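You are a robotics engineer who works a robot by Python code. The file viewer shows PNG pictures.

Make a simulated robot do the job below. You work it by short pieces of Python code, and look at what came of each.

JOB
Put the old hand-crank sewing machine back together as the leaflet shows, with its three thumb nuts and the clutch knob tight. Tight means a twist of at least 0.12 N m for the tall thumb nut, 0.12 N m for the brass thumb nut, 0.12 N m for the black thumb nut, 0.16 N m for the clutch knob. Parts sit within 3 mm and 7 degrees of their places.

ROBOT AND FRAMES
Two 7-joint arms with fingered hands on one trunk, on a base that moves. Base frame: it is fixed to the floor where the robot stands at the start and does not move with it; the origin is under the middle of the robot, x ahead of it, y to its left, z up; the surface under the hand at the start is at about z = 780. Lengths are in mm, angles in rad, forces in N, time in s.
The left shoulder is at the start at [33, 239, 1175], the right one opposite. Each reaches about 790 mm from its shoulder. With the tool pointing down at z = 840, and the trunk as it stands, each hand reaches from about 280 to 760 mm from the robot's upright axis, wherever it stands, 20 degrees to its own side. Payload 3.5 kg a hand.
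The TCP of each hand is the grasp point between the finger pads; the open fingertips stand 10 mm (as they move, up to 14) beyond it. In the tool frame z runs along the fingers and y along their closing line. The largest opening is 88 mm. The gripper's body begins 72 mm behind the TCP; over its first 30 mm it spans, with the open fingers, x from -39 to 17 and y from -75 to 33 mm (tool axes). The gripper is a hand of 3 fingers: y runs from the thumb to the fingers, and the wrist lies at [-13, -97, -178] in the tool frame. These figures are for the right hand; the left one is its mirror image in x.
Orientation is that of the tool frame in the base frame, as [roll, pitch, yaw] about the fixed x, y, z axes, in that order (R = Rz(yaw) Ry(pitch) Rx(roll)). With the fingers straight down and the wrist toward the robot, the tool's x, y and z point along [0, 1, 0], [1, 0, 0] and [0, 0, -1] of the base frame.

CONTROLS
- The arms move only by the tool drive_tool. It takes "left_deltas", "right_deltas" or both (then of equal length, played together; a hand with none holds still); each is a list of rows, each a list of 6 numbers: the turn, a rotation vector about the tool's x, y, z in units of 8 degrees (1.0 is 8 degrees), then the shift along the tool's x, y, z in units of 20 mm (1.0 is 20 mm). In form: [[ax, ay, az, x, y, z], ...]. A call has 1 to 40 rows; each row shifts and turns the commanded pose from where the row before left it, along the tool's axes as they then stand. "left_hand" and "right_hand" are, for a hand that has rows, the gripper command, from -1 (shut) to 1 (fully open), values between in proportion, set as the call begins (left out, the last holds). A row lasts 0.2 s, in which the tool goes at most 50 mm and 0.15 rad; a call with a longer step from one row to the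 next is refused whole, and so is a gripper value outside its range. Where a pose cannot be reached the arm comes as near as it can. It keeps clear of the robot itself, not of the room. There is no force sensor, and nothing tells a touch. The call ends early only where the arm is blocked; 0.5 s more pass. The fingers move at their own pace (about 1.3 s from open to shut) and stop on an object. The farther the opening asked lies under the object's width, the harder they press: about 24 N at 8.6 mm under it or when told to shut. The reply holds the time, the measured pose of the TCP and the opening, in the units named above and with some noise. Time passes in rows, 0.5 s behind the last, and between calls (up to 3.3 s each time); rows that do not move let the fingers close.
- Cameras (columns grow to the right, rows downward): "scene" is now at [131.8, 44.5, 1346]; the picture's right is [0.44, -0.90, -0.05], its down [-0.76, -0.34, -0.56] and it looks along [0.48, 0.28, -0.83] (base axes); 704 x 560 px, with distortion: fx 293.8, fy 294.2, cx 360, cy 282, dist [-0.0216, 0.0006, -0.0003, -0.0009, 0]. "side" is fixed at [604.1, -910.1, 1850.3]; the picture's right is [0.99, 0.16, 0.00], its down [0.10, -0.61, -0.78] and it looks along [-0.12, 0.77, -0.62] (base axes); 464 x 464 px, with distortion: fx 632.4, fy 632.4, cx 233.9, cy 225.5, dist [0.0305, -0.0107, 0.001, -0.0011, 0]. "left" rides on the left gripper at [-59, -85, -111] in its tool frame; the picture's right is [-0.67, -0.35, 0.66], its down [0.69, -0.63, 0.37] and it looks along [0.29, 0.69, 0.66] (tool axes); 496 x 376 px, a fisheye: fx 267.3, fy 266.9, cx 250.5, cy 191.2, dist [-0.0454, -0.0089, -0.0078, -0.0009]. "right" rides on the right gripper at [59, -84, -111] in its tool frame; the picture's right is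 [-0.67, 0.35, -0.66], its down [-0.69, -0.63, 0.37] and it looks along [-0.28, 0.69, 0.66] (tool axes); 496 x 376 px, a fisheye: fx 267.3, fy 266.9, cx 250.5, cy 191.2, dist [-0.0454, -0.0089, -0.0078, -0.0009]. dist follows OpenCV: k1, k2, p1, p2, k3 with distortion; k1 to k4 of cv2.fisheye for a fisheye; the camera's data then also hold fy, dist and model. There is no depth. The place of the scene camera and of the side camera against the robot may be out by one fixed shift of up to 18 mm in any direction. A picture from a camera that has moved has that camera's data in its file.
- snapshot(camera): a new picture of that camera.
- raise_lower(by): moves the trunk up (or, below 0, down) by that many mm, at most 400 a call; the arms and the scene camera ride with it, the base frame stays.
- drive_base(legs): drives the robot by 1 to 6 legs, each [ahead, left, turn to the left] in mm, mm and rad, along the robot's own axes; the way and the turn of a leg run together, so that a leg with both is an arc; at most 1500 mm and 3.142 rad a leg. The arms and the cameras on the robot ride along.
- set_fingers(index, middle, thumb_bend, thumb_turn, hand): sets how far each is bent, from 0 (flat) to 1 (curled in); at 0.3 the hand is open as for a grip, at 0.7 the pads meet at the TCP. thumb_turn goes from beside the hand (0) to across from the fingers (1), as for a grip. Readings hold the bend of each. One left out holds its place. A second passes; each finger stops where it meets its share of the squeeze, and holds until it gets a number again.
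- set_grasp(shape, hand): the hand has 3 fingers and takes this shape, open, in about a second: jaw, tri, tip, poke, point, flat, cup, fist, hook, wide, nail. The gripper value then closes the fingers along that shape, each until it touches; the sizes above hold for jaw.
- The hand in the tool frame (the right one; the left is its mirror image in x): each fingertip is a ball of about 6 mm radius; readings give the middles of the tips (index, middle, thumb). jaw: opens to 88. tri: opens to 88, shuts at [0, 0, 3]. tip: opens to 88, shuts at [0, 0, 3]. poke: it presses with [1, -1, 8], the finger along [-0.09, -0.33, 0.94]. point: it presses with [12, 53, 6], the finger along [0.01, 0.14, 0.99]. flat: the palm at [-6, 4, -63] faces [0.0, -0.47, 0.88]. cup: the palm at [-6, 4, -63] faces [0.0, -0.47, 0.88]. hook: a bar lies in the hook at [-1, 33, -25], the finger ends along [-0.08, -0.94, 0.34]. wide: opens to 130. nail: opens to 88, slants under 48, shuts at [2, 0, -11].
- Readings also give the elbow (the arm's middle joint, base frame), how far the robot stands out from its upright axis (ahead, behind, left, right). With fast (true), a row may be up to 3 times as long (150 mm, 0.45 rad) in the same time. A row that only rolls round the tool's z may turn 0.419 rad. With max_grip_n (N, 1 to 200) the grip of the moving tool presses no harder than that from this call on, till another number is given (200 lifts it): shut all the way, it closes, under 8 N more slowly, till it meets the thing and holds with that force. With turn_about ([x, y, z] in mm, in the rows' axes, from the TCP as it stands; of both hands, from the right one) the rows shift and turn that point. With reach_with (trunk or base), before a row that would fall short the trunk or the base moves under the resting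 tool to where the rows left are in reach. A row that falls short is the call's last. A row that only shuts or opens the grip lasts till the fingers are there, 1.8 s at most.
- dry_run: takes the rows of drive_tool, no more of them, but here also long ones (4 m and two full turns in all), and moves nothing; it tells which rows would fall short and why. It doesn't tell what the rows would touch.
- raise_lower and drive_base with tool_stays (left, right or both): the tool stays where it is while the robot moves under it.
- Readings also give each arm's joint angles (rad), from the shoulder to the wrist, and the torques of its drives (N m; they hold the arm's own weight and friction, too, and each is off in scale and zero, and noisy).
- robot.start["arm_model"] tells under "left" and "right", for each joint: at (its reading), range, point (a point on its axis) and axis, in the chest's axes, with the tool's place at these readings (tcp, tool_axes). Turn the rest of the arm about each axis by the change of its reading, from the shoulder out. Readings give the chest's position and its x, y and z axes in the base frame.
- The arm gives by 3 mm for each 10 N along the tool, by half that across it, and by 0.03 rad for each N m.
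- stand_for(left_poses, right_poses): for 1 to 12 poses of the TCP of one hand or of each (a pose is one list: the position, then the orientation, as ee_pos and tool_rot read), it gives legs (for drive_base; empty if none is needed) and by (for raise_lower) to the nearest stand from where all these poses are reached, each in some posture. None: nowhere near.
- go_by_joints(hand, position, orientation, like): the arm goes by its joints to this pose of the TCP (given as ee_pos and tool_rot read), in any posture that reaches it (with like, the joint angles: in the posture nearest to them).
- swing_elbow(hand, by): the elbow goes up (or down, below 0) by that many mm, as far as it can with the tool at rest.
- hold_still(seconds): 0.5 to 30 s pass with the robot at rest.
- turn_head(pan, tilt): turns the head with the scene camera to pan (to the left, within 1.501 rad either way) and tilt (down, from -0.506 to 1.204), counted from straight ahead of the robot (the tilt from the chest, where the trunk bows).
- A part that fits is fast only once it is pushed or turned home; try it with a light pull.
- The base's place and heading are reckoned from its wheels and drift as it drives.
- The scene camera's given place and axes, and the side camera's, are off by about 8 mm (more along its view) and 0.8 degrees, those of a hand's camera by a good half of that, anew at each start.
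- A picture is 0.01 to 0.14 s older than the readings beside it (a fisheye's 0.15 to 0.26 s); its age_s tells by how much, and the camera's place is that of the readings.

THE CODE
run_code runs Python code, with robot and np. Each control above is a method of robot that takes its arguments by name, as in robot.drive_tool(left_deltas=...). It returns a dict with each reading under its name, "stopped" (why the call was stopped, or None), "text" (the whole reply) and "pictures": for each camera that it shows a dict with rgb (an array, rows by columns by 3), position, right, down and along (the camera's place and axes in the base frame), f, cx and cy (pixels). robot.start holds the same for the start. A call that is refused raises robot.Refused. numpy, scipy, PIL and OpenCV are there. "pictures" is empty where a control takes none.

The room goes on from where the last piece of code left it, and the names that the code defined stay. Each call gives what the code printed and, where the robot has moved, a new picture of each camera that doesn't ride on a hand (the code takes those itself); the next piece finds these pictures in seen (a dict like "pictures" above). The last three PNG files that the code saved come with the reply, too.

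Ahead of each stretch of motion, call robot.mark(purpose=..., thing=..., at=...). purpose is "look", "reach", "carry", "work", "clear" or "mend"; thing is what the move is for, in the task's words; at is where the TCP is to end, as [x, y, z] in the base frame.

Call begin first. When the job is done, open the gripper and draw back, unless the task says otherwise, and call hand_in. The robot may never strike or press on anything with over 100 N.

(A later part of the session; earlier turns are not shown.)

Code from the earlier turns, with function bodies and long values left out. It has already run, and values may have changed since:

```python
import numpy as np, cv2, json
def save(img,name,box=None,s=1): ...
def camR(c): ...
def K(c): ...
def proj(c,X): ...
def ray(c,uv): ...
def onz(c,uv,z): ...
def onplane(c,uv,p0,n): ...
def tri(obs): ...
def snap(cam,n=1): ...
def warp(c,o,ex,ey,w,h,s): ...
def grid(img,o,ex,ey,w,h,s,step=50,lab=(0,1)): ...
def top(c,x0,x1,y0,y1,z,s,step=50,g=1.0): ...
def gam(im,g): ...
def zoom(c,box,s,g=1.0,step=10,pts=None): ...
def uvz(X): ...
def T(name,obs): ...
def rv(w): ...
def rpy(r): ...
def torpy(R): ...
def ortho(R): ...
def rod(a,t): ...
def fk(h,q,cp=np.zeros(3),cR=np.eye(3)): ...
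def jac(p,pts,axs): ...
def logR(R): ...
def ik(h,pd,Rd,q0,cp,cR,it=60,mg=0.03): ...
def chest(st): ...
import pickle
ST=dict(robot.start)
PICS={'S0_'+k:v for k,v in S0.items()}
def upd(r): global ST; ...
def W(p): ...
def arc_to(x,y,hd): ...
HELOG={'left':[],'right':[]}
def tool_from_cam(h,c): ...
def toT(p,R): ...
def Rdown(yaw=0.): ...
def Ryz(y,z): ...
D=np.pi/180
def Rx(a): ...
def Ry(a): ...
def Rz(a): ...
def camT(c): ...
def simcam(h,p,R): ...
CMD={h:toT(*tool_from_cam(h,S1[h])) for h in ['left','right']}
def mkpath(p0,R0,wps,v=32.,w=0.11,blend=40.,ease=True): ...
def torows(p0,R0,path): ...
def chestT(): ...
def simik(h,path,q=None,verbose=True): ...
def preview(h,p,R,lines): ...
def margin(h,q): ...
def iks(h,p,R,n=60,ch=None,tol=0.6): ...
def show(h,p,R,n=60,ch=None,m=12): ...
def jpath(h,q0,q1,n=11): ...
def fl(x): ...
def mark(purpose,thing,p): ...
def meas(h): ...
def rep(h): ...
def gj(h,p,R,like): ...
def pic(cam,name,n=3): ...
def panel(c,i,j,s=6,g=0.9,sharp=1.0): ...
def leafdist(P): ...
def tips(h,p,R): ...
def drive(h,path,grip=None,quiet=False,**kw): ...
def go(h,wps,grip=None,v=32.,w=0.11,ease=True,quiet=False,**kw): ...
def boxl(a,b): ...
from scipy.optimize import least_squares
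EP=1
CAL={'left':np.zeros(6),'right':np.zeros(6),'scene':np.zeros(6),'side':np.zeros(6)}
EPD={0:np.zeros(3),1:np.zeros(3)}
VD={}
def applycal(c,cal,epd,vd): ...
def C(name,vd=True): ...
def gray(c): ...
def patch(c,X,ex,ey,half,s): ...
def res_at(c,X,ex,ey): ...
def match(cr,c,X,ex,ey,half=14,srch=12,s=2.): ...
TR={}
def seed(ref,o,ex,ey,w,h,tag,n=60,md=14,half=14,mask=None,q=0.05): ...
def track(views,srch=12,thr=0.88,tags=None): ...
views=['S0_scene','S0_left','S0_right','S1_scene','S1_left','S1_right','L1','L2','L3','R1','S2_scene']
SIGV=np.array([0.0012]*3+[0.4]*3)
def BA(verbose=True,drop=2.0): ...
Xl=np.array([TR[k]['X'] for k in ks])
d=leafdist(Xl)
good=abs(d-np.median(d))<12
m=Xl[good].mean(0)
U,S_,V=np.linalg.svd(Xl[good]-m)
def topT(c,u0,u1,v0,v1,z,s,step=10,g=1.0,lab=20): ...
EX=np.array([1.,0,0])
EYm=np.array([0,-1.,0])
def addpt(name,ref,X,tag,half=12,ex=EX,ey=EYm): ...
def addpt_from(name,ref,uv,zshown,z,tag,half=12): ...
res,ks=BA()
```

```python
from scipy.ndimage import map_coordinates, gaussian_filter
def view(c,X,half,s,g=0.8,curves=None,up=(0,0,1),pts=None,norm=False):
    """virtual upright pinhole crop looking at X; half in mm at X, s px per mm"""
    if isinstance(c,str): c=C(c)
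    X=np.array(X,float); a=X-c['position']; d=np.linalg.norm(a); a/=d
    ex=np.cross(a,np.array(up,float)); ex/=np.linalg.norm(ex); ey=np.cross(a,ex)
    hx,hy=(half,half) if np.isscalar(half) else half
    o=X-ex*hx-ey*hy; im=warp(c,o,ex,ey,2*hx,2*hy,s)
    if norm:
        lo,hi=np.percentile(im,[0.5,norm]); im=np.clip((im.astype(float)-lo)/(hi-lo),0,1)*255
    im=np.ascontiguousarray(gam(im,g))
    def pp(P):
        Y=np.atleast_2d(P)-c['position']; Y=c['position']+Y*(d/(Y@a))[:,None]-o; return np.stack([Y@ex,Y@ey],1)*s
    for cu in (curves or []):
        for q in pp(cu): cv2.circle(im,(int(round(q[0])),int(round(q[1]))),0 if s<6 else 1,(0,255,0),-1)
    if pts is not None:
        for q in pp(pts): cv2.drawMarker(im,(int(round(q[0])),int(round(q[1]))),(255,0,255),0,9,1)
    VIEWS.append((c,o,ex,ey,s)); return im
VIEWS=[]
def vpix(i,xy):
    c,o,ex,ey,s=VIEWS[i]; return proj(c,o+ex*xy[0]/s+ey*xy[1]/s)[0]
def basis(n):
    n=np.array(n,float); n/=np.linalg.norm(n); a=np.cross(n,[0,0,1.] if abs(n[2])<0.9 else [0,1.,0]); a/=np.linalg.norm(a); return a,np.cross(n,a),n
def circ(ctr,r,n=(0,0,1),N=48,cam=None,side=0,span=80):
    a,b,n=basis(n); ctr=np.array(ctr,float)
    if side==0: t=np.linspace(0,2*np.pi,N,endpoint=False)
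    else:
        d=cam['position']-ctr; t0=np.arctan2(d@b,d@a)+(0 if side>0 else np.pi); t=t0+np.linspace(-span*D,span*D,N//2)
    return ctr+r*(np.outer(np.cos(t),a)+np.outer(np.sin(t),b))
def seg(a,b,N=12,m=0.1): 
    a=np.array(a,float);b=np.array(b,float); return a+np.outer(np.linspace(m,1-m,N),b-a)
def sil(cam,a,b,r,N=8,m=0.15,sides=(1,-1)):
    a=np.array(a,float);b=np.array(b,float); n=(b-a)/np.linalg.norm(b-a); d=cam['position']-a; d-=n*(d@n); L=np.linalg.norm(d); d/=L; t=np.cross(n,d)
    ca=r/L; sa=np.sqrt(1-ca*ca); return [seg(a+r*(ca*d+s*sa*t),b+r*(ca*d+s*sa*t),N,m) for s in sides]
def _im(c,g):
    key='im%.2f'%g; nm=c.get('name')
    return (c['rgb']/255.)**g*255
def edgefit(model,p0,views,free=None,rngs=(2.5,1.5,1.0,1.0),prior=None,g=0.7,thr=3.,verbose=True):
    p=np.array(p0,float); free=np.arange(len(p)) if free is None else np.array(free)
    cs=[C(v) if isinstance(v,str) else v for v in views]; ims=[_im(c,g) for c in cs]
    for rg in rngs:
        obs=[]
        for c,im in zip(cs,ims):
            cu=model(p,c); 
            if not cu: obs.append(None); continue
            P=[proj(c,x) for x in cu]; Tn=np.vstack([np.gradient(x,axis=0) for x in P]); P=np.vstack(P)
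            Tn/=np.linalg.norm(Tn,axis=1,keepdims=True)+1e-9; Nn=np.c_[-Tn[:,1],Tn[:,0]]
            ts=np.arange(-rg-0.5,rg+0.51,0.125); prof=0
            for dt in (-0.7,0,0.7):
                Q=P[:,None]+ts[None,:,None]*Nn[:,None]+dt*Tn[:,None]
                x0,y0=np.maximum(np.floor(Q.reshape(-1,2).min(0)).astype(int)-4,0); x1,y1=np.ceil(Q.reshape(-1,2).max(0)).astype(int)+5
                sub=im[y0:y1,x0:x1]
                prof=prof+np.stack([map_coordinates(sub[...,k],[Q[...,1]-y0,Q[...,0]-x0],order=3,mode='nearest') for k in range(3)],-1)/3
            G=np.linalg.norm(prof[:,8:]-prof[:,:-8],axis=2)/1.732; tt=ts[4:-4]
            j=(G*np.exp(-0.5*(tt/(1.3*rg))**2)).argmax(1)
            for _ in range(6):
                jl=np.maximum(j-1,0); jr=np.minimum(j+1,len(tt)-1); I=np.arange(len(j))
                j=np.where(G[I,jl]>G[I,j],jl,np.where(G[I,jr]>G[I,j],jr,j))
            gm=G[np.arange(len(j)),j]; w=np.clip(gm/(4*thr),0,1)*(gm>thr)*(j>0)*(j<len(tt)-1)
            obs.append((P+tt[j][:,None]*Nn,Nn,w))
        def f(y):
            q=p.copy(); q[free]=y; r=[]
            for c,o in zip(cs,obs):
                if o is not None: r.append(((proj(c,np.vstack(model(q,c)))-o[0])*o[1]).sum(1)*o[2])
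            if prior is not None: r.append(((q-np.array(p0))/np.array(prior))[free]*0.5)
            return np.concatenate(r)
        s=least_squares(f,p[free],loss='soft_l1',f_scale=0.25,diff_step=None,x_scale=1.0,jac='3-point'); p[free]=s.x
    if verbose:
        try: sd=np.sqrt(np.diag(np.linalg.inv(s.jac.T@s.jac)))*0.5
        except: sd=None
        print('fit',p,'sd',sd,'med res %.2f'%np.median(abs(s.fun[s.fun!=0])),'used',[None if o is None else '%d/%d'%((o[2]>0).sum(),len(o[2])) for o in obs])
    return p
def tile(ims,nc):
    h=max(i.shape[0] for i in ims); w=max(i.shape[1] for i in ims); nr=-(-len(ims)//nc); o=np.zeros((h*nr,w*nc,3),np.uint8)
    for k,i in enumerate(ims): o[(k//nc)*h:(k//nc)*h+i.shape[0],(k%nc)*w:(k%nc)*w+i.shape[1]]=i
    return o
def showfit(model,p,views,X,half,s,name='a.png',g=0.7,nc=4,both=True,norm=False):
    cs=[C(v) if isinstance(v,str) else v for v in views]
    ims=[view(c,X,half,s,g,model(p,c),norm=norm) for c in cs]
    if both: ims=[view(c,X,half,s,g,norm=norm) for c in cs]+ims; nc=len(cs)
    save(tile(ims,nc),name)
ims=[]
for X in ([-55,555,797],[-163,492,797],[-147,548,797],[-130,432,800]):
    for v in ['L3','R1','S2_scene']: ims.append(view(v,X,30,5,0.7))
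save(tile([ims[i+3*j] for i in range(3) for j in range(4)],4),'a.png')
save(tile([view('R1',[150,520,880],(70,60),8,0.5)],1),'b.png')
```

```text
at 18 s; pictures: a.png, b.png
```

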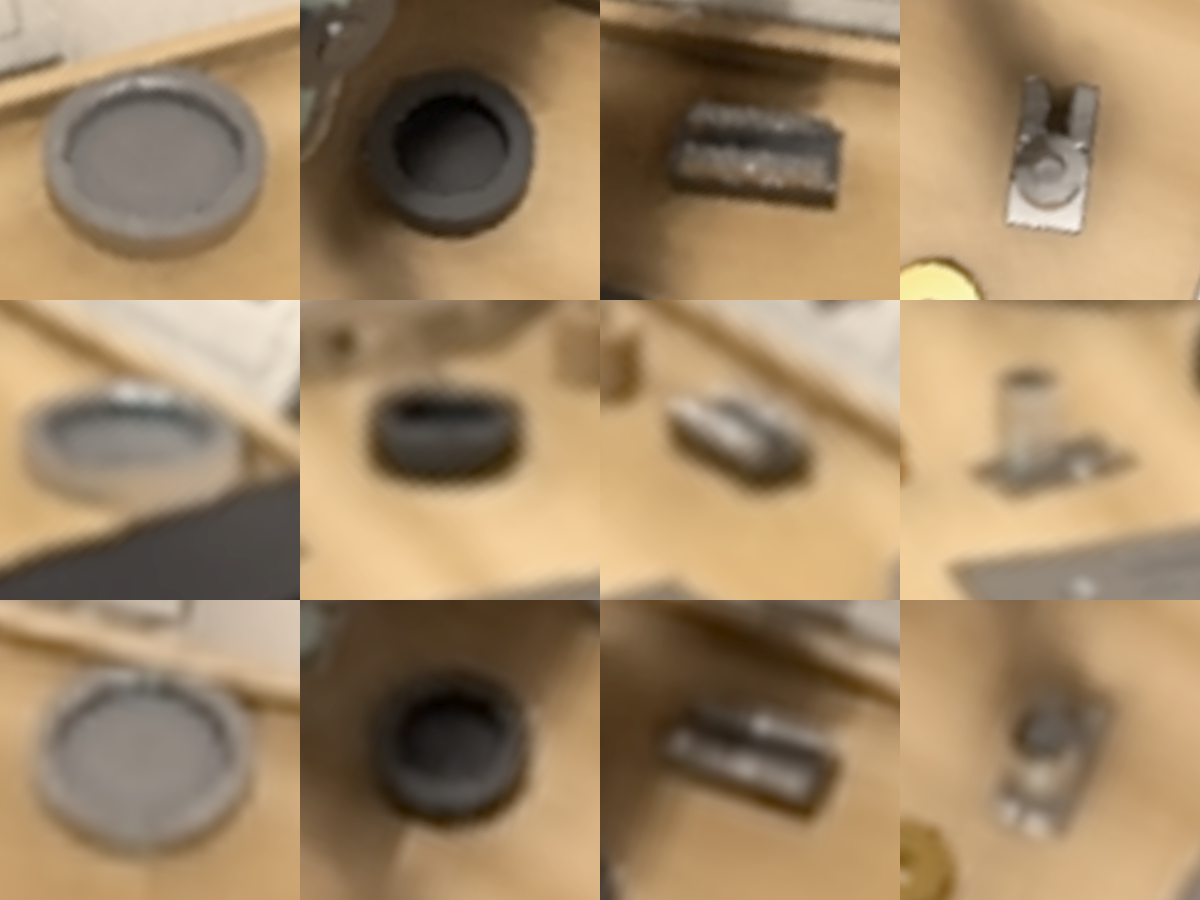

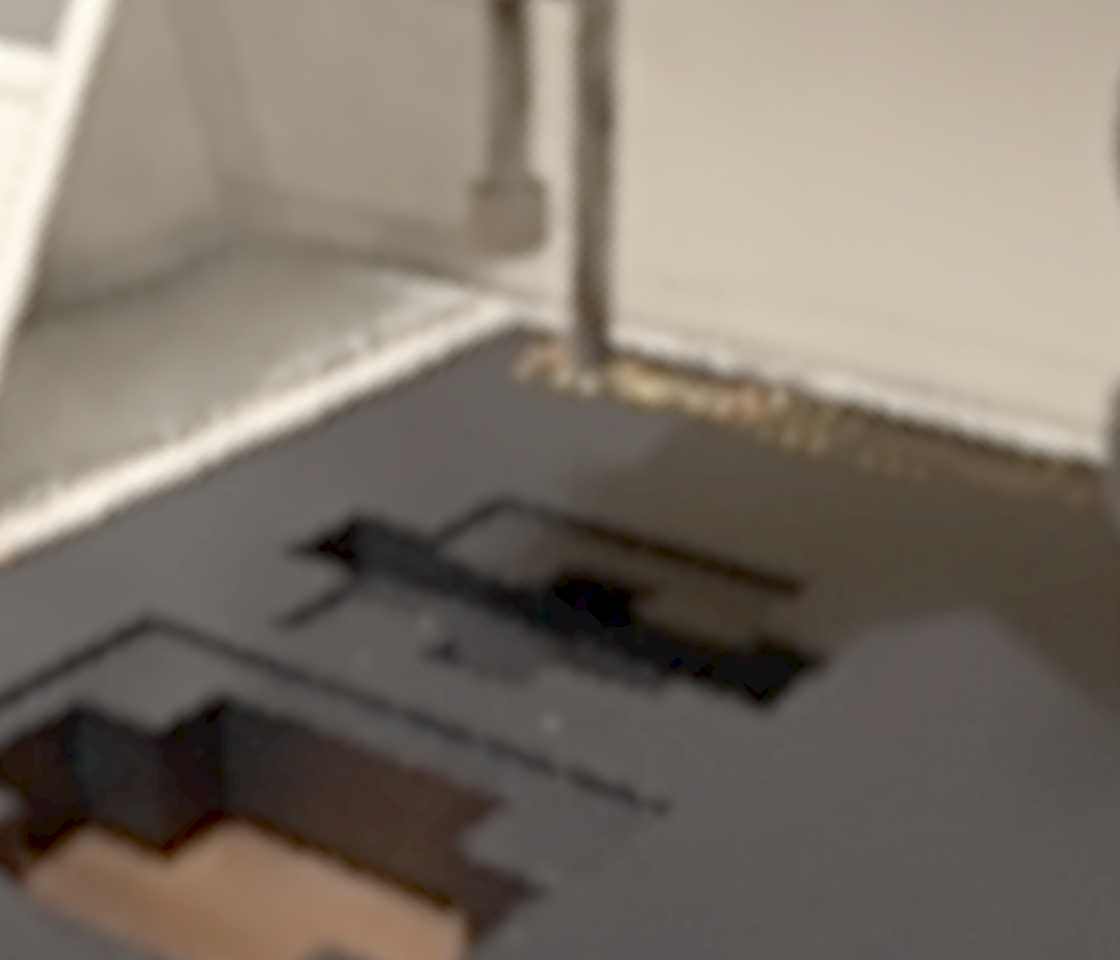

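```python
def cupm(p,c):
    u,v,zt,R,r,zb=p[:6]
    return [circ([u,v,zt],R,cam=c,side=-1,span=88),circ([u,v,zt],r,cam=c,side=-1,span=85),circ([u,v,zb],R,cam=c,side=1,span=85)]
vv=['L3','S1_left','S1_right','S2_scene','S0_scene','S0_left']
hook=edgefit(cupm,[-55,554,801,21.5,17.5,793],vv); 
case=edgefit(cupm,[-163,491,804,16.5,11.5,793],vv+['R1']); 
showfit(cupm,hook,vv[:4],[-55,554,797],30,5,'a.png'); showfit(cupm,case,vv[:3]+['R1'],[-163,491,797],30,5,'b.png')
save(np.vstack([np.hstack([topT(v,80,210,420,580,852,4.2,g=0.5) for v in ['R1','S1_right']])]),'c.png')
```

```text
fit [-55.47 551.62 801.15  22.22  17.8  794.72] sd [0.11 0.24 0.46 0.17 0.2  0.51] med res 0.15 used ['68/72', '63/72', '56/72', '63/72', '62/72', '57/72']
fit [-161.81  489.96  804.54   16.36   16.26  796.53] sd [0.09 0.12 0.25 0.1  0.14 0.31] med res 0.13 used ['59/72', '72/72', '72/72', '72/72', '72/72', '72/72', '72/72']
at 18 s; pictures: a.png, b.png, c.png
```

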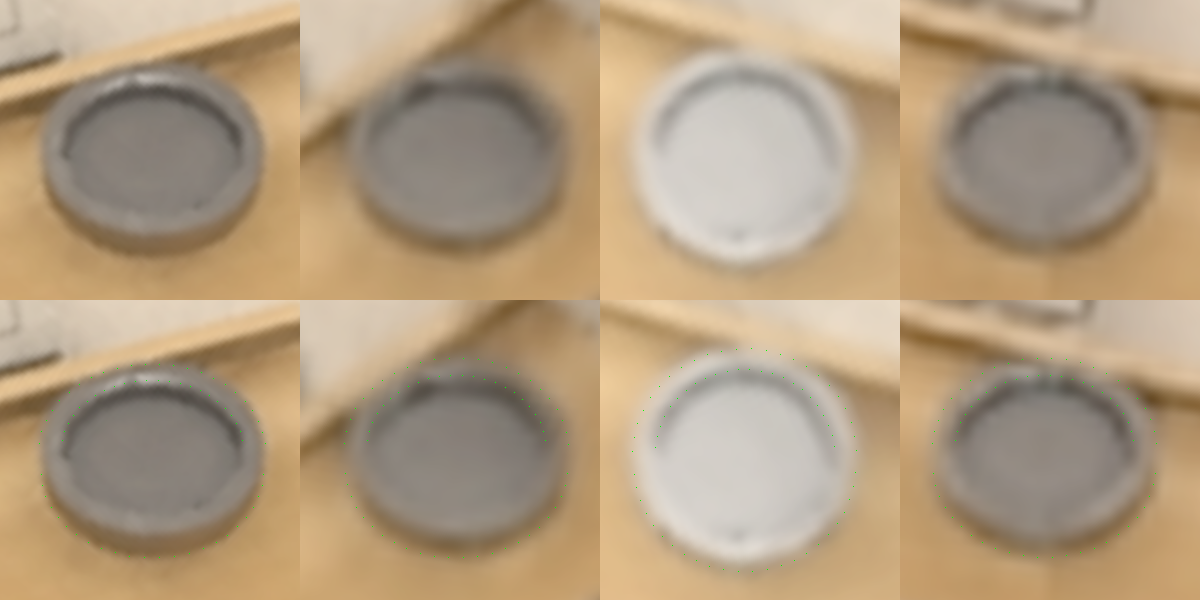

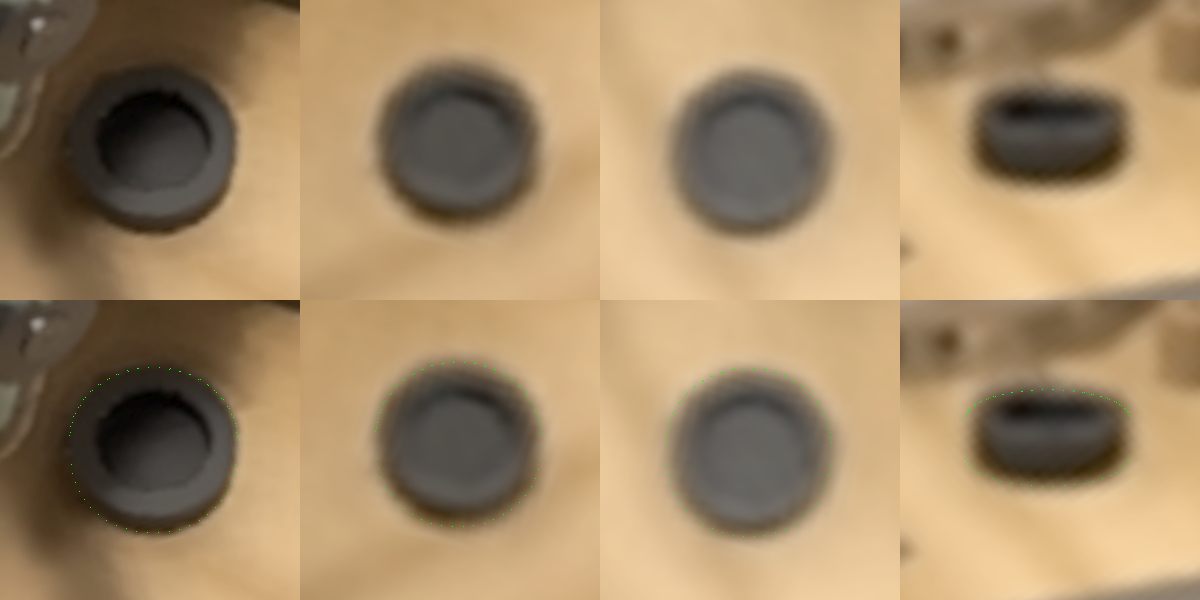

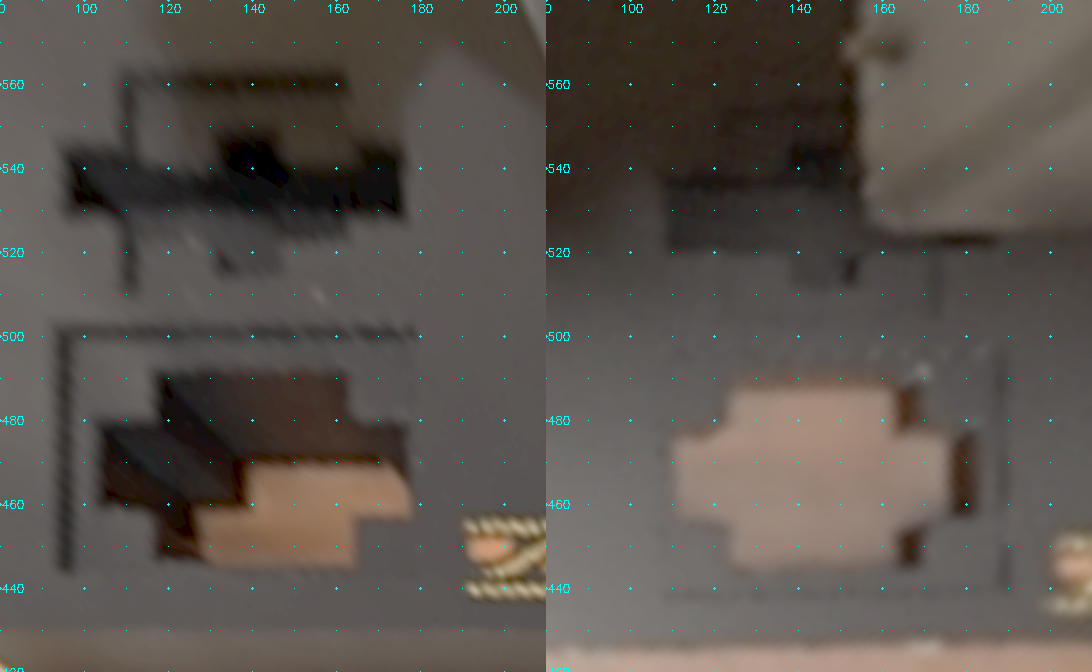

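```python
def poly(ctr,yaw,pts2,z):
    P=np.c_[np.array(pts2,float),np.zeros(len(pts2))]@Rz(yaw).T+np.array([ctr[0],ctr[1],z]); return P
def crosspts(a,a2,b,c): return [(-a,-a2),(a,-a2),(a,-c),(b,-c),(b,c),(a,c),(a,a2),(-a,a2),(-a,c),(-b,c),(-b,-c),(-a,-c)]
def wellm(p,c,floor=True):
    u,v,z,yaw,a,b,cc,zf=p; P=poly((u,v),yaw*D,crosspts(a,a,b,cc),z); Q=poly((u,v),yaw*D,crosspts(a,a,b,cc),zf); out=[]
    for i in range(12):
        A,B=P[i],P[(i+1)%12]; L=np.linalg.norm(B-A); out.append(seg(A,B,max(3,int(L/3)),2.5/L))
    if floor and c['cam']=='right' and c['position'][2]<1100: out+= [seg(Q[6],Q[7],8,0.3),seg(Q[8],Q[9],3,.25)]
    if floor and c['cam']=='scene': out+= [seg(Q[6],Q[7],8,0.2)]
    return out
vv=['R1','S1_right','S0_right','S1_scene','S0_scene']
well=edgefit(wellm,[146,466.5,855,0,22.3,36,9.3,838],vv,g=0.5,thr=2)
showfit(wellm,well,vv[:4],[146,467,855],45,3.5,'a.png',g=0.5)
save(np.vstack([np.hstack([topT(v,80,210,420,580,well[2],4.2,g=0.5) for v in ['R1','S1_right']])]),'c.png')
```

```text
Traceback (most recent call last):
  File "code28", line 13, in <module>
    well=edgefit(wellm,[146,466.5,855,0,22.3,36,9.3,838],vv,g=0.5,thr=2)
  File "code26", line 68, in edgefit
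    s=least_squares(f,p[free],loss='soft_l1',f_scale=0.25,diff_step=None,x_scale=1.0,jac='3-point'); p[free]=s.x
  File "code26", line 65, in f
    if o is not None: r.append(((proj(c,np.vstack(model(q,c)))-o[0])*o[1]).sum(1)*o[2])
                                 ~~~~~~~~~~~~~~~~~~~~~~~~~~~~~^~~~~
ValueError: operands could not be broadcast together with shapes (81,2) (83,2)
at 18 s; pictures: none, as the robot has not moved
```

```python
def wellm(p,c,floor=True):
    u,v,z,yaw,a,b,cc,zf=p; P=poly((u,v),yaw*D,crosspts(a,a,b,cc),z); Q=poly((u,v),yaw*D,crosspts(a,a,b,cc),zf); out=[]
    for i in range(12):
        A,B=P[i],P[(i+1)%12]; out.append(seg(A,B,12,0.08) if i in(0,6) else seg(A,B,4,0.22))
    if floor and c['cam']=='right' and c['position'][2]<1100: out+= [seg(Q[6],Q[7],8,0.3),seg(Q[8],Q[9],3,.25)]
    if floor and c['cam']=='scene': out+= [seg(Q[6],Q[7],8,0.2)]
    return out
well=edgefit(wellm,[146,466.5,855,0,22.3,36,9.3,838],vv,g=0.5,thr=2)
showfit(wellm,well,vv[:4],[146,467,855],45,3.5,'a.png',g=0.5)
save(np.vstack([np.hstack([topT(v,80,210,420,580,well[2],4.2,g=0.5) for v in ['R1','S1_right']])]),'c.png')
```

```text
fit [145.18 464.91 855.9    0.32  22.24  35.36   9.9  837.16] sd [0.13 0.19 0.19 0.3  0.12 0.2  0.19 0.42] med res 0.28 used ['69/75', '53/64', '54/64', '68/72', '66/72']
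at 18 s; pictures: a.png, c.png
```

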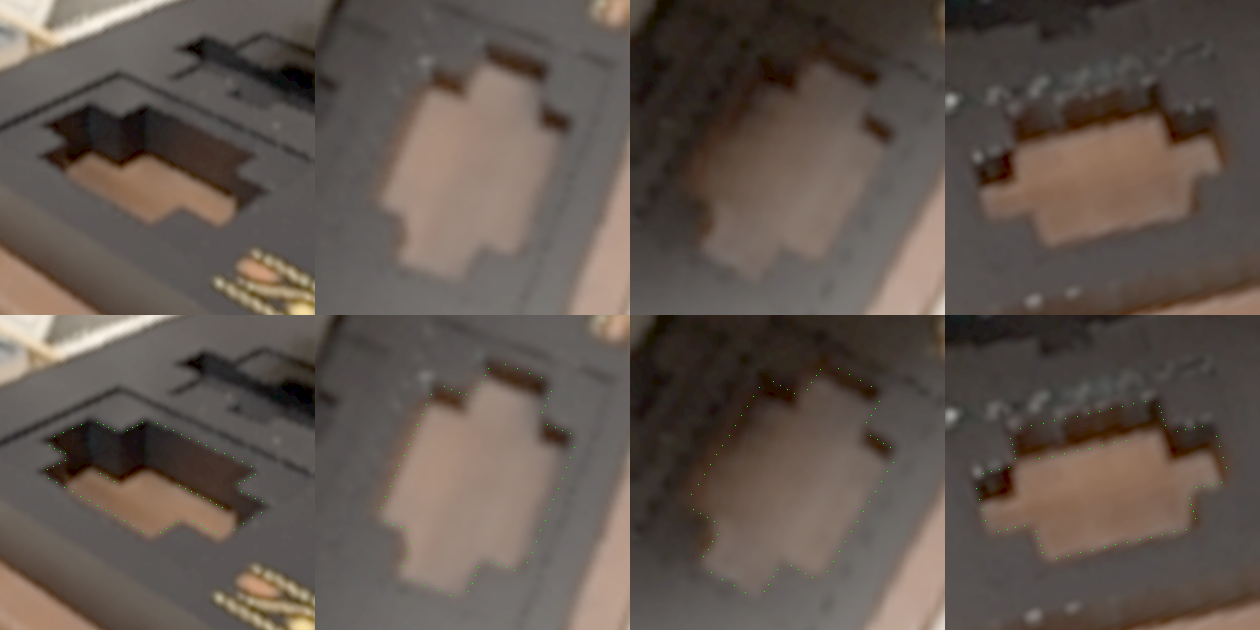

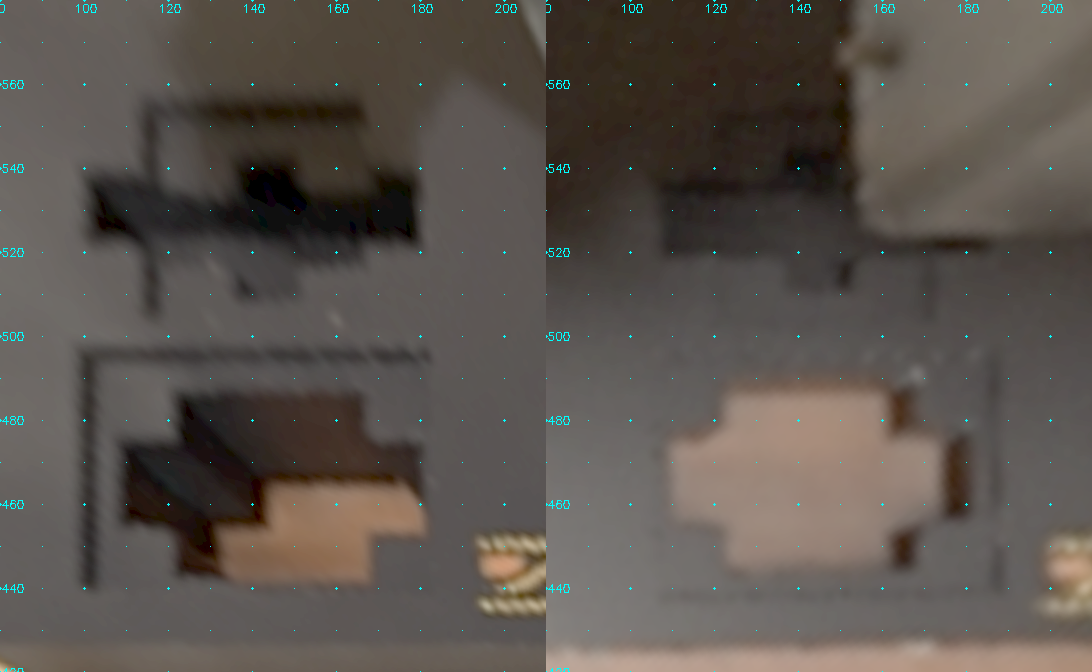

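```python
mark('reach','shuttle hook cup',[-55,551,840])
r=upd(robot.set_grasp(shape='tip',hand='left'))
for k in ['left_width','left_bend','left_fingertips','left_shape']: print(k,ST[k])
c=pic('left','L4',2); c['ep']=1
cr=pic('right','R2',3); cr['ep']=1
p,R=c['tool']
print(p)
save(zoom(c,(0,0,496,376),2.2,0.8,50,pts=proj(C('L4'),tips('left',p,R))),'a.png')
save(view('R2',p+np.array([0,0,30]),90,5,0.7,pts=tips('left',p,R)),'b.png')
```

```text
left_width 87.7
left_bend [0.3, 0.92, 0.33, 0.97]
left_fingertips [[-1.0, 48.9, 2.1], [6.7, -2.4, -37.7], [-0.2, -49.8, 0.8]]
left_shape tip
[-151.29  488.22  881.68]
at 19 s; pictures: scene, side, a.png, b.png
```

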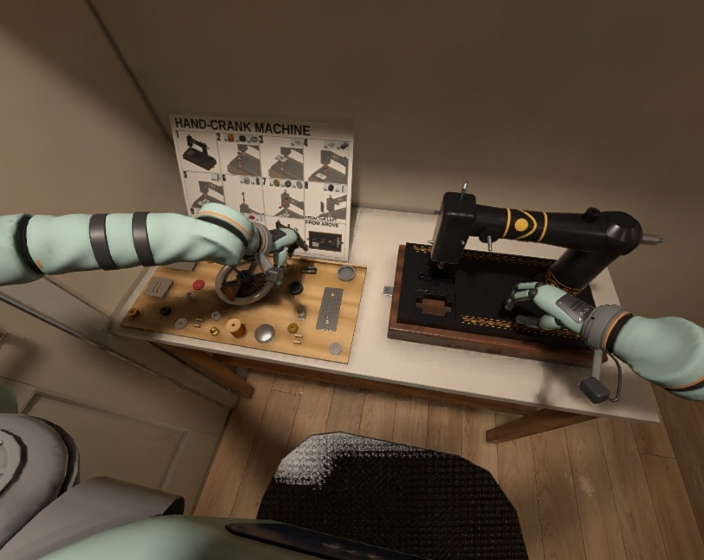

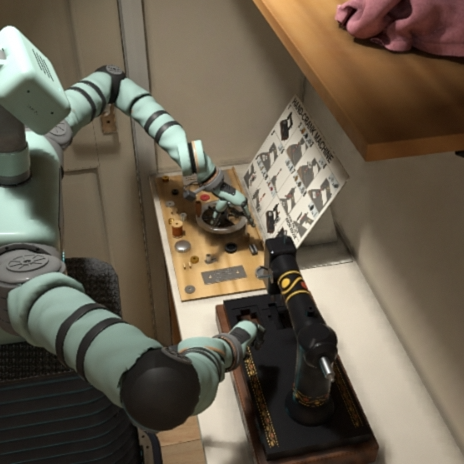

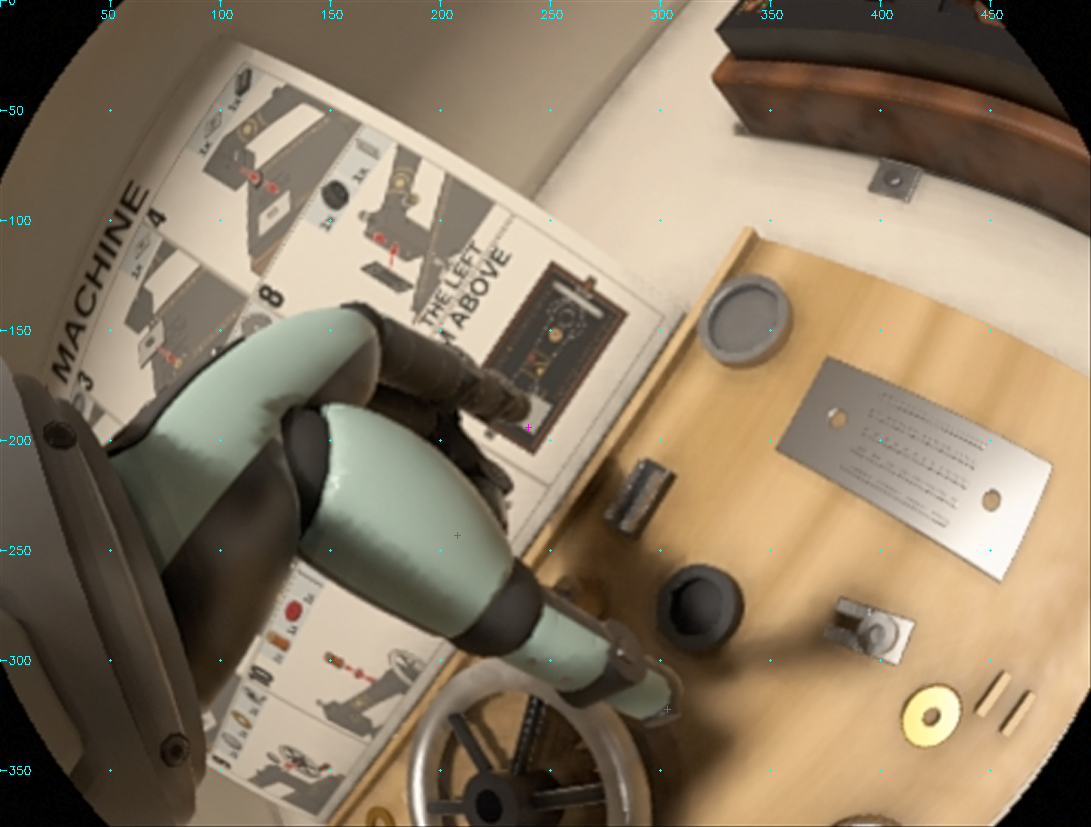

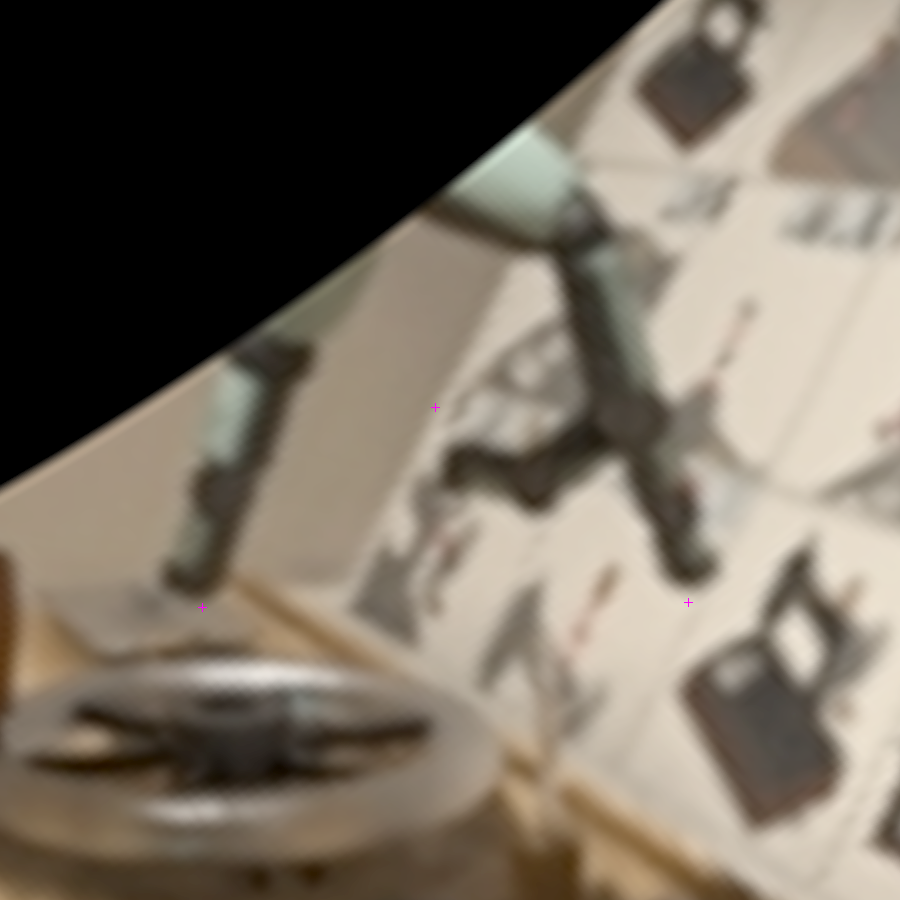

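```python
c=pic('left','L5',3); c['ep']=1
cr=pic('right','R3',3); cr['ep']=1
print(c['tool'][0],PICS['L4']['tool'][0],PICS['L3']['tool'][0],c['age_s'])
p,R=c['tool']; tp=tips('left',p,R)
ims=[view('L5',tp[0],20,8,0.7,pts=tp[0]),view('L5',tp[2],20,8,0.7,pts=tp[2]),view('R3',tp[0],20,8,0.7,pts=tp[0]),view('R3',tp[2],20,8,0.7,pts=tp[2])]
pr,Rr=cr['tool']; tr_=tips('right',pr,Rr); print(ST['right_fingertips'])
ims+=[view('R3',tr_[0],20,8,0.7,pts=tr_),view('R3',tr_[2],20,8,0.7,pts=tr_),view('R3',tp[1],20,8,0.7,pts=tp[1])]
save(tile(ims,4),'a.png')
```

```text
[-151.29  488.22  881.68] [-151.29  488.22  881.68] [-151.3   488.22  881.68] 0.219
[[4.9, 11.8, 4.2], [-8.6, 12.0, 2.9], [0.1, -13.6, 2.9]]
at 19 s; pictures: a.png
```

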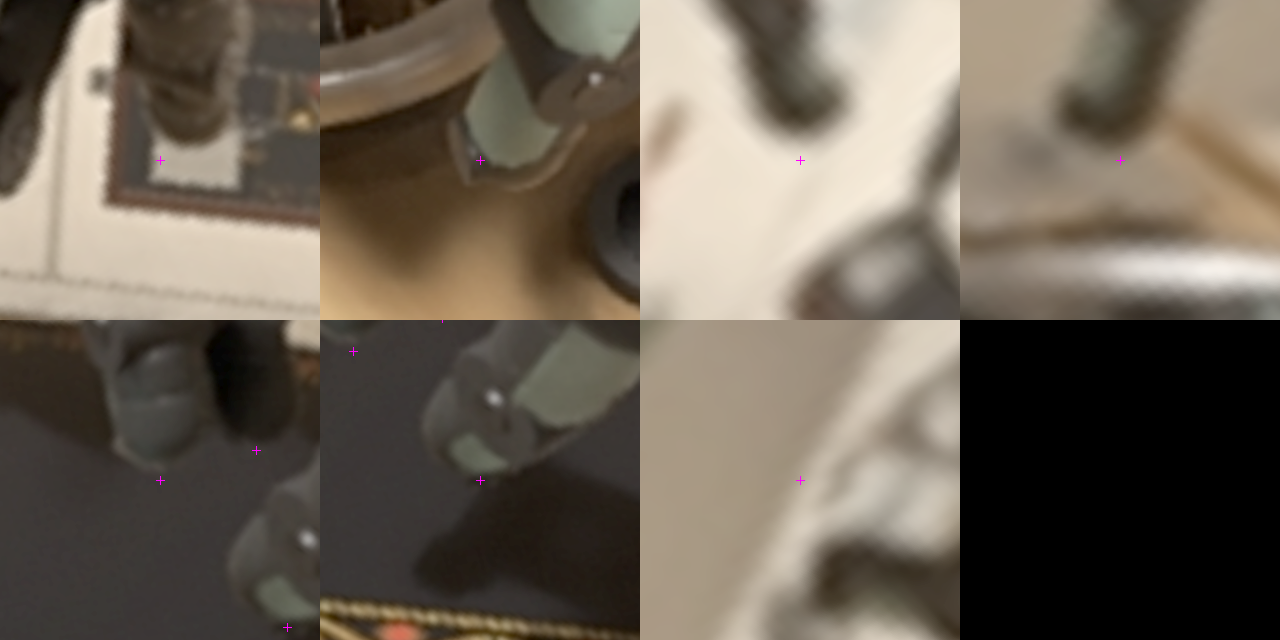

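```python
import inspect
n=len(VIEWS)-7
TIPOBS=[('left',np.array([-1.0,48.9,2.1]),vpix(n,(190,102)),0.7),('left',np.array([-0.2,-49.8,0.8]),vpix(n+1,(508-320,138)),1.0),
        ('right',np.array([4.9,11.8,4.2]),vpix(n+4,(158,420-320)),0.8),('right',np.array([0.1,-13.6,2.9]),vpix(n+5,(468-320,428-320)),1.0)]
cross_tips=[(np.array([-1.0,48.9,2.1]),vpix(n+2,(797-640,89))),(np.array([-0.2,-49.8,0.8]),vpix(n+3,(1104-960,96)))]
def handcam(h,cal=None):
    c=simcam(h,np.zeros(3),np.eye(3)); return applycal(c,CAL[h] if cal is None else cal,np.zeros(3),np.zeros(6))
def BA(verbose=True):
    ks=[k for k,t in TR.items() if len(t['obs'])>=(3 if 'ref' in t else 2)]
    vs=sorted({v for k in ks for v in TR[k]['obs']})
    cams=['left','right','scene','side']; eps=sorted(e for e in EPD if e!=1)
    nv=len(vs); o1=24; o2=o1+3*len(eps); o3=o2+6*nv
    x=np.r_[np.concatenate([CAL[c] for c in cams]),np.concatenate([EPD[e] for e in eps]),np.concatenate([VD.get(v,np.zeros(6)) for v in vs])]
    Xs=np.array([TR[k]['X'] for k in ks],float)
    sig=np.r_[[0.008]*3+[5]*3,[0.008]*3+[5]*3,[0.014]*3+[12]*3,[0.014]*3+[12]*3,[15,15,0.03]*len(eps),np.concatenate([SIGV*(3 if PICS[v]['cam'] in('scene',) else 1)*PICS[v].get('loose',1) for v in vs])]
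    ob={v:[(i,TR[k]['obs'][v],TR[k].get('sig',0.35)) for i,k in enumerate(ks) if v in TR[k]['obs']] for v in vs}
    for it in range(6):
        n=len(x); H=np.diag(1/sig**2); g=-x/sig**2
        for h,P,uv,sg in TIPOBS:
            ci=cams.index(h); y=x[6*ci:6*ci+6]; f=lambda y: proj(handcam(h,y),P)[0]; p0=f(y)
            J=np.stack([(f(y+1e-5*np.eye(6)[j])-p0)/1e-5 for j in range(6)],1)
            H[6*ci:6*ci+6,6*ci:6*ci+6]+=J.T@J/sg**2; g[6*ci:6*ci+6]+=J.T@(uv-p0)/sg**2
        Hpp=np.zeros((len(ks),3,3)); gp=np.zeros((len(ks),3)); Hcp=np.zeros((len(ks),n,3)); res={}
        for vi,v in enumerate(vs):
            c=PICS[v]; ci=cams.index(c['cam']); e=c.get('ep',EP)
            c={k:c[k] for k in('position','right','down','along','f','fy','cx','cy','dist','model')}
            idx=list(range(6*ci,6*ci+6))+list(range(o2+6*vi,o2+6*vi+6))+([] if e==1 else list(range(o1+3*eps.index(e),o1+3*eps.index(e)+3)))
            ii=np.array([o[0] for o in ob[v]]); uv=np.array([o[1] for o in ob[v]]); sg=np.array([o[2] for o in ob[v]])
            def f(y,X): return proj(applycal(c,y[:6],y[12:] if len(y)>12 else np.zeros(3),y[6:12]),X)
            y=x[idx]; p0=f(y,Xs[ii]); r=uv-p0; res[v]=(ii,r)
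            Jc=np.stack([(f(y+1e-5*np.eye(len(y))[j],Xs[ii])-p0)/1e-5 for j in range(len(y))],2)
            Jp=np.stack([(f(y,Xs[ii]+1e-3*np.eye(3)[j])-p0)/1e-3 for j in range(3)],2)
            w=1/sg**2/(1+(np.linalg.norm(r,axis=1)/sg/(2.5 if it>1 else 10))**2)
            H[np.ix_(idx,idx)]+=np.einsum('n,nai,naj->ij',w,Jc,Jc); g[idx]+=np.einsum('n,nai,na->i',w,Jc,r)
            Hpp[ii]+=np.einsum('n,nai,naj->nij',w,Jp,Jp); gp[ii]+=np.einsum('n,nai,na->ni',w,Jp,r)
            Hcp[np.ix_(ii,idx)]+=np.einsum('n,nai,naj->nij',w,Jc,Jp)
        Hi=np.linalg.inv(Hpp+1e-6*np.eye(3)); Y=Hcp@Hi
        S=H-np.einsum('nij,nkj->ik',Y,Hcp,optimize=True); dx=np.linalg.solve(S,g-np.einsum('nij,nj->i',Y,gp))
        Xs+=np.einsum('nij,nj->ni',Hi,gp-np.einsum('nij,i->nj',Hcp,dx)); x=x+dx
    sd=np.sqrt(np.diag(np.linalg.inv(S)))
    for i,c in enumerate(cams): CAL[c]=x[6*i:6*i+6].copy()
    for i,e in enumerate(eps): EPD[e]=x[o1+3*i:o1+3*i+3].copy()
    for i,v in enumerate(vs): VD[v]=x[o2+6*i:o2+6*i+6].copy()
    sh=np.median(Xs-np.array([TR[k]['X'] for k in ks]),0)
    for i,k in enumerate(ks): TR[k]['X']=Xs[i].copy()
    for k in TR:
        if k not in ks: TR[k]['X']=TR[k]['X']+sh
    if verbose:
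        print('map shift',sh)
        for i,c in enumerate(cams[:3]): print(c,'rot deg',CAL[c][:3]/D,'t',CAL[c][3:],'sd',sd[6*i:6*i+3]/D,sd[6*i+3:6*i+6])
        print({e:(EPD[e][:2],round(EPD[e][2]/D,2)) for e in eps},'tip res',[ (uv-proj(handcam(h),P)[0]).round(1).tolist() for h,P,uv,sg in TIPOBS])
        for v in (vs if verbose is True else verbose):
            if v in res: print(' ',v,len(res[v][0]),'med res %.2f'%np.median(np.linalg.norm(res[v][1],axis=1)),'vd',VD[v][:3]/D,VD[v][3:])
    return res,ks
track(['L5','R3'],srch=6)
res,ks=BA()
def TOOL(name):
    c=C(name); h=c['cam']; hc=handcam(h); R=ortho(camR(c))@ortho(camR(hc)).T; return c['position']-R@hc['position'],R
p,R=TOOL('L5'); print(p)
for P,uv in cross_tips: print('cross',(uv-proj(C('R3'),p+R@P)[0]))
```

```text
map shift [-1.48 -2.83 -6.6 ]
left rot deg [-0.12  0.09  0.03] t [0.09 0.16 0.62] sd [0.08 0.06 0.06] [0.33 0.36 0.61]
right rot deg [-0.08 -0.51 -0.12] t [-3.66 -6.13  3.56] sd [0.09 0.08 0.07] [0.39 0.49 0.81]
scene rot deg [ 0.2  -0.17  0.89] t [ -9.53  -7.18 -10.95] sd [0.16 0.15 0.13] [1.28 1.48 1.12]
{0: (array([-1.15, -0.84]), np.float64(0.08))} tip res [[-0.7, -1.8], [0.8, 0.4], [0.2, -0.7], [-2.0, -1.6]]
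  L1 71 med res 0.08 vd [ 0.12 -0.04  0.11] [-0.31  1.18  0.17]
  L2 120 med res 0.10 vd [-0.01  0.08  0.03] [-0.92 -1.02 -1.09]
  L3 117 med res 0.06 vd [ 0.02 -0.   -0.08] [ 1.2  -0.11  0.52]
  L5 110 med res 0.07 vd [ 0.03  0.02 -0.06] [ 0.22  0.62 -0.03]
  R1 75 med res 0.14 vd [ 0.03 -0.01  0.38] [-0.62 -0.43  0.44]
  R3 7 med res 0.35 vd [-0.01 -0.01 -0.11] [ 0.24 -0.08 -0.41]
  S0_left 155 med res 0.08 vd [-0.   -0.03  0.03] [ 0.09 -0.01  0.31]
  S0_right 87 med res 0.08 vd [-0.05 -0.   -0.03] [-0.09  0.05 -0.39]
  S0_scene 154 med res 0.08 vd [-0.01  0.01 -0.01] [-0.05 -0.41  0.13]
  S1_left 161 med res 0.08 vd [-0.1  -0.04 -0.05] [ 0.3  -0.7   0.34]
  S1_right 148 med res 0.08 vd [ 0.06 -0.01 -0.18] [-0.1   0.5   0.13]
  S1_scene 157 med res 0.07 vd [ 0.    0.01 -0.01] [-0.14  0.17  0.12]
  S2_scene 114 med res 0.07 vd [ 0.02  0.02 -0.03] [ 0.07  0.23 -0.11]
[-151.02  488.93  881.71]
cross [-0.06 -0.94]
cross [-1.12 -1.07]
at 19 s; pictures: none, as the robot has not moved
```

```python
def go(h,wps,grip=None,v=32.,w=0.11,ease=True,quiet=False,settle=1,**kw):
    path=mkpath(*CMD[h],wps,v=v,w=w,ease=ease); path+= [path[-1]]*settle
    return drive(h,path,grip,quiet,**kw)
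def gw(w): return float(np.clip(2*(w+1.0)/88-1,-1,1))
def pic(cam,name,n=3):
    c=camT(snap(cam,n)); c['st']={k:v for k,v in ST.items() if k not in('arm_model','pictures','text')}; c['cam']=cam; c['ep']=EP
    if cam in CMD:
        c['cmd']=CMD[cam]; c['tool']=tool_from_cam(cam,c); p,R=meas(cam)
        HELOG[cam].append(((c['position']-p)@R,R.T@ortho(camR(c))))
    PICS[name]=c; pickle.dump(c,open('pic_%s.pkl'%name,'wb')); return c
vv=['L5','S1_left','S1_right','S2_scene','S0_scene','S0_left']
hook=edgefit(cupm,hook+[-1.5,-2.8,-6.6,0,0,-7],vv)
RU=Rdown(-90*D)
pg=np.array([hook[0],hook[1],830.])
simik('left',mkpath(*CMD['left'],[(pg,RU)]))
mark('reach','shuttle hook cup',[hook[0],hook[1],796])
r=go('left',[(pg+[-25,-15,30],Rdown(-70*D)),(pg,RU)],grip=gw(54))
print(ST['left_fingertips'],ST['left_bend'])
c=pic('left','L6',3); cr=pic('right','R4',3)
track(['L6','R4'],srch=6); res,ks=BA(['L6','R4'])
p,R=TOOL('L6'); print(p,logR(R@RU.T)/D)
save(zoom(c,(0,0,496,376),2.2,0.8,50,pts=proj(C('L6'),tips('left',p,R))),'a.png')
save(view('R4',p+np.array([0,0,10]),70,6,0.7,pts=tips('left',p,R)),'b.png')
```

```text
fit [-56.64 548.63 792.02  22.05  19.05 787.76] sd [0.12 0.25 0.4  0.16 0.21 0.51] med res 0.14 used ['59/72', '60/72', '56/72', '60/72', '59/72', '55/72']
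ik ok all q [ 1.16  0.85 -1.27  1.25  2.33 -1.11 -0.92] elbow [-293.34  327.23 1098.83] wrist [-153.48  561.16 1007.87] min elbow u -397.0
left t 22.5 pos [-55.34 549.85 828.6 ] err [ 1.3   1.23 -1.4 ] rot err deg [-0.23 -0.09  0.06] w 58.4 q [1.134, 0.848, -1.216, 1.274, 2.286, -1.134, -0.883] elb [-296.  324. 1094.] chest z 1174.5
[[-0.6, 32.6, 3.7], [7.3, -2.5, -38.9], [0.2, -34.7, 2.9]] [0.45, 0.93, 0.44, 0.99]
map shift [ 1.05 -2.06  1.37]
left rot deg [-0.09  0.15  0.02] t [-0.01  0.39 -1.93] sd [0.07 0.06 0.06] [0.32 0.35 0.47]
right rot deg [-0.2  -0.44 -0.14] t [-3.57 -6.67  0.96] sd [0.08 0.08 0.07] [0.38 0.48 0.7 ]
scene rot deg [ 0.14 -0.09  0.9 ] t [-10.25  -6.89 -13.57] sd [0.16 0.15 0.13] [1.25 1.45 1.06]
{0: (array([-0.48, -1.12]), np.float64(0.05))} tip res [[-0.8, -1.6], [1.7, 2.9], [0.6, -0.3], [-1.7, -0.5]]
  L6 3 med res 0.32 vd [0.05 0.03 0.11] [-0.94  0.8   0.3 ]
  R4 15 med res 0.19 vd [-0.02  0.02 -0.12] [-0.27 -0.07 -0.41]
[-56.39 548.88 828.42] [-0.35  0.01  0.08]
at 23 s; pictures: scene, side, a.png, b.png
```

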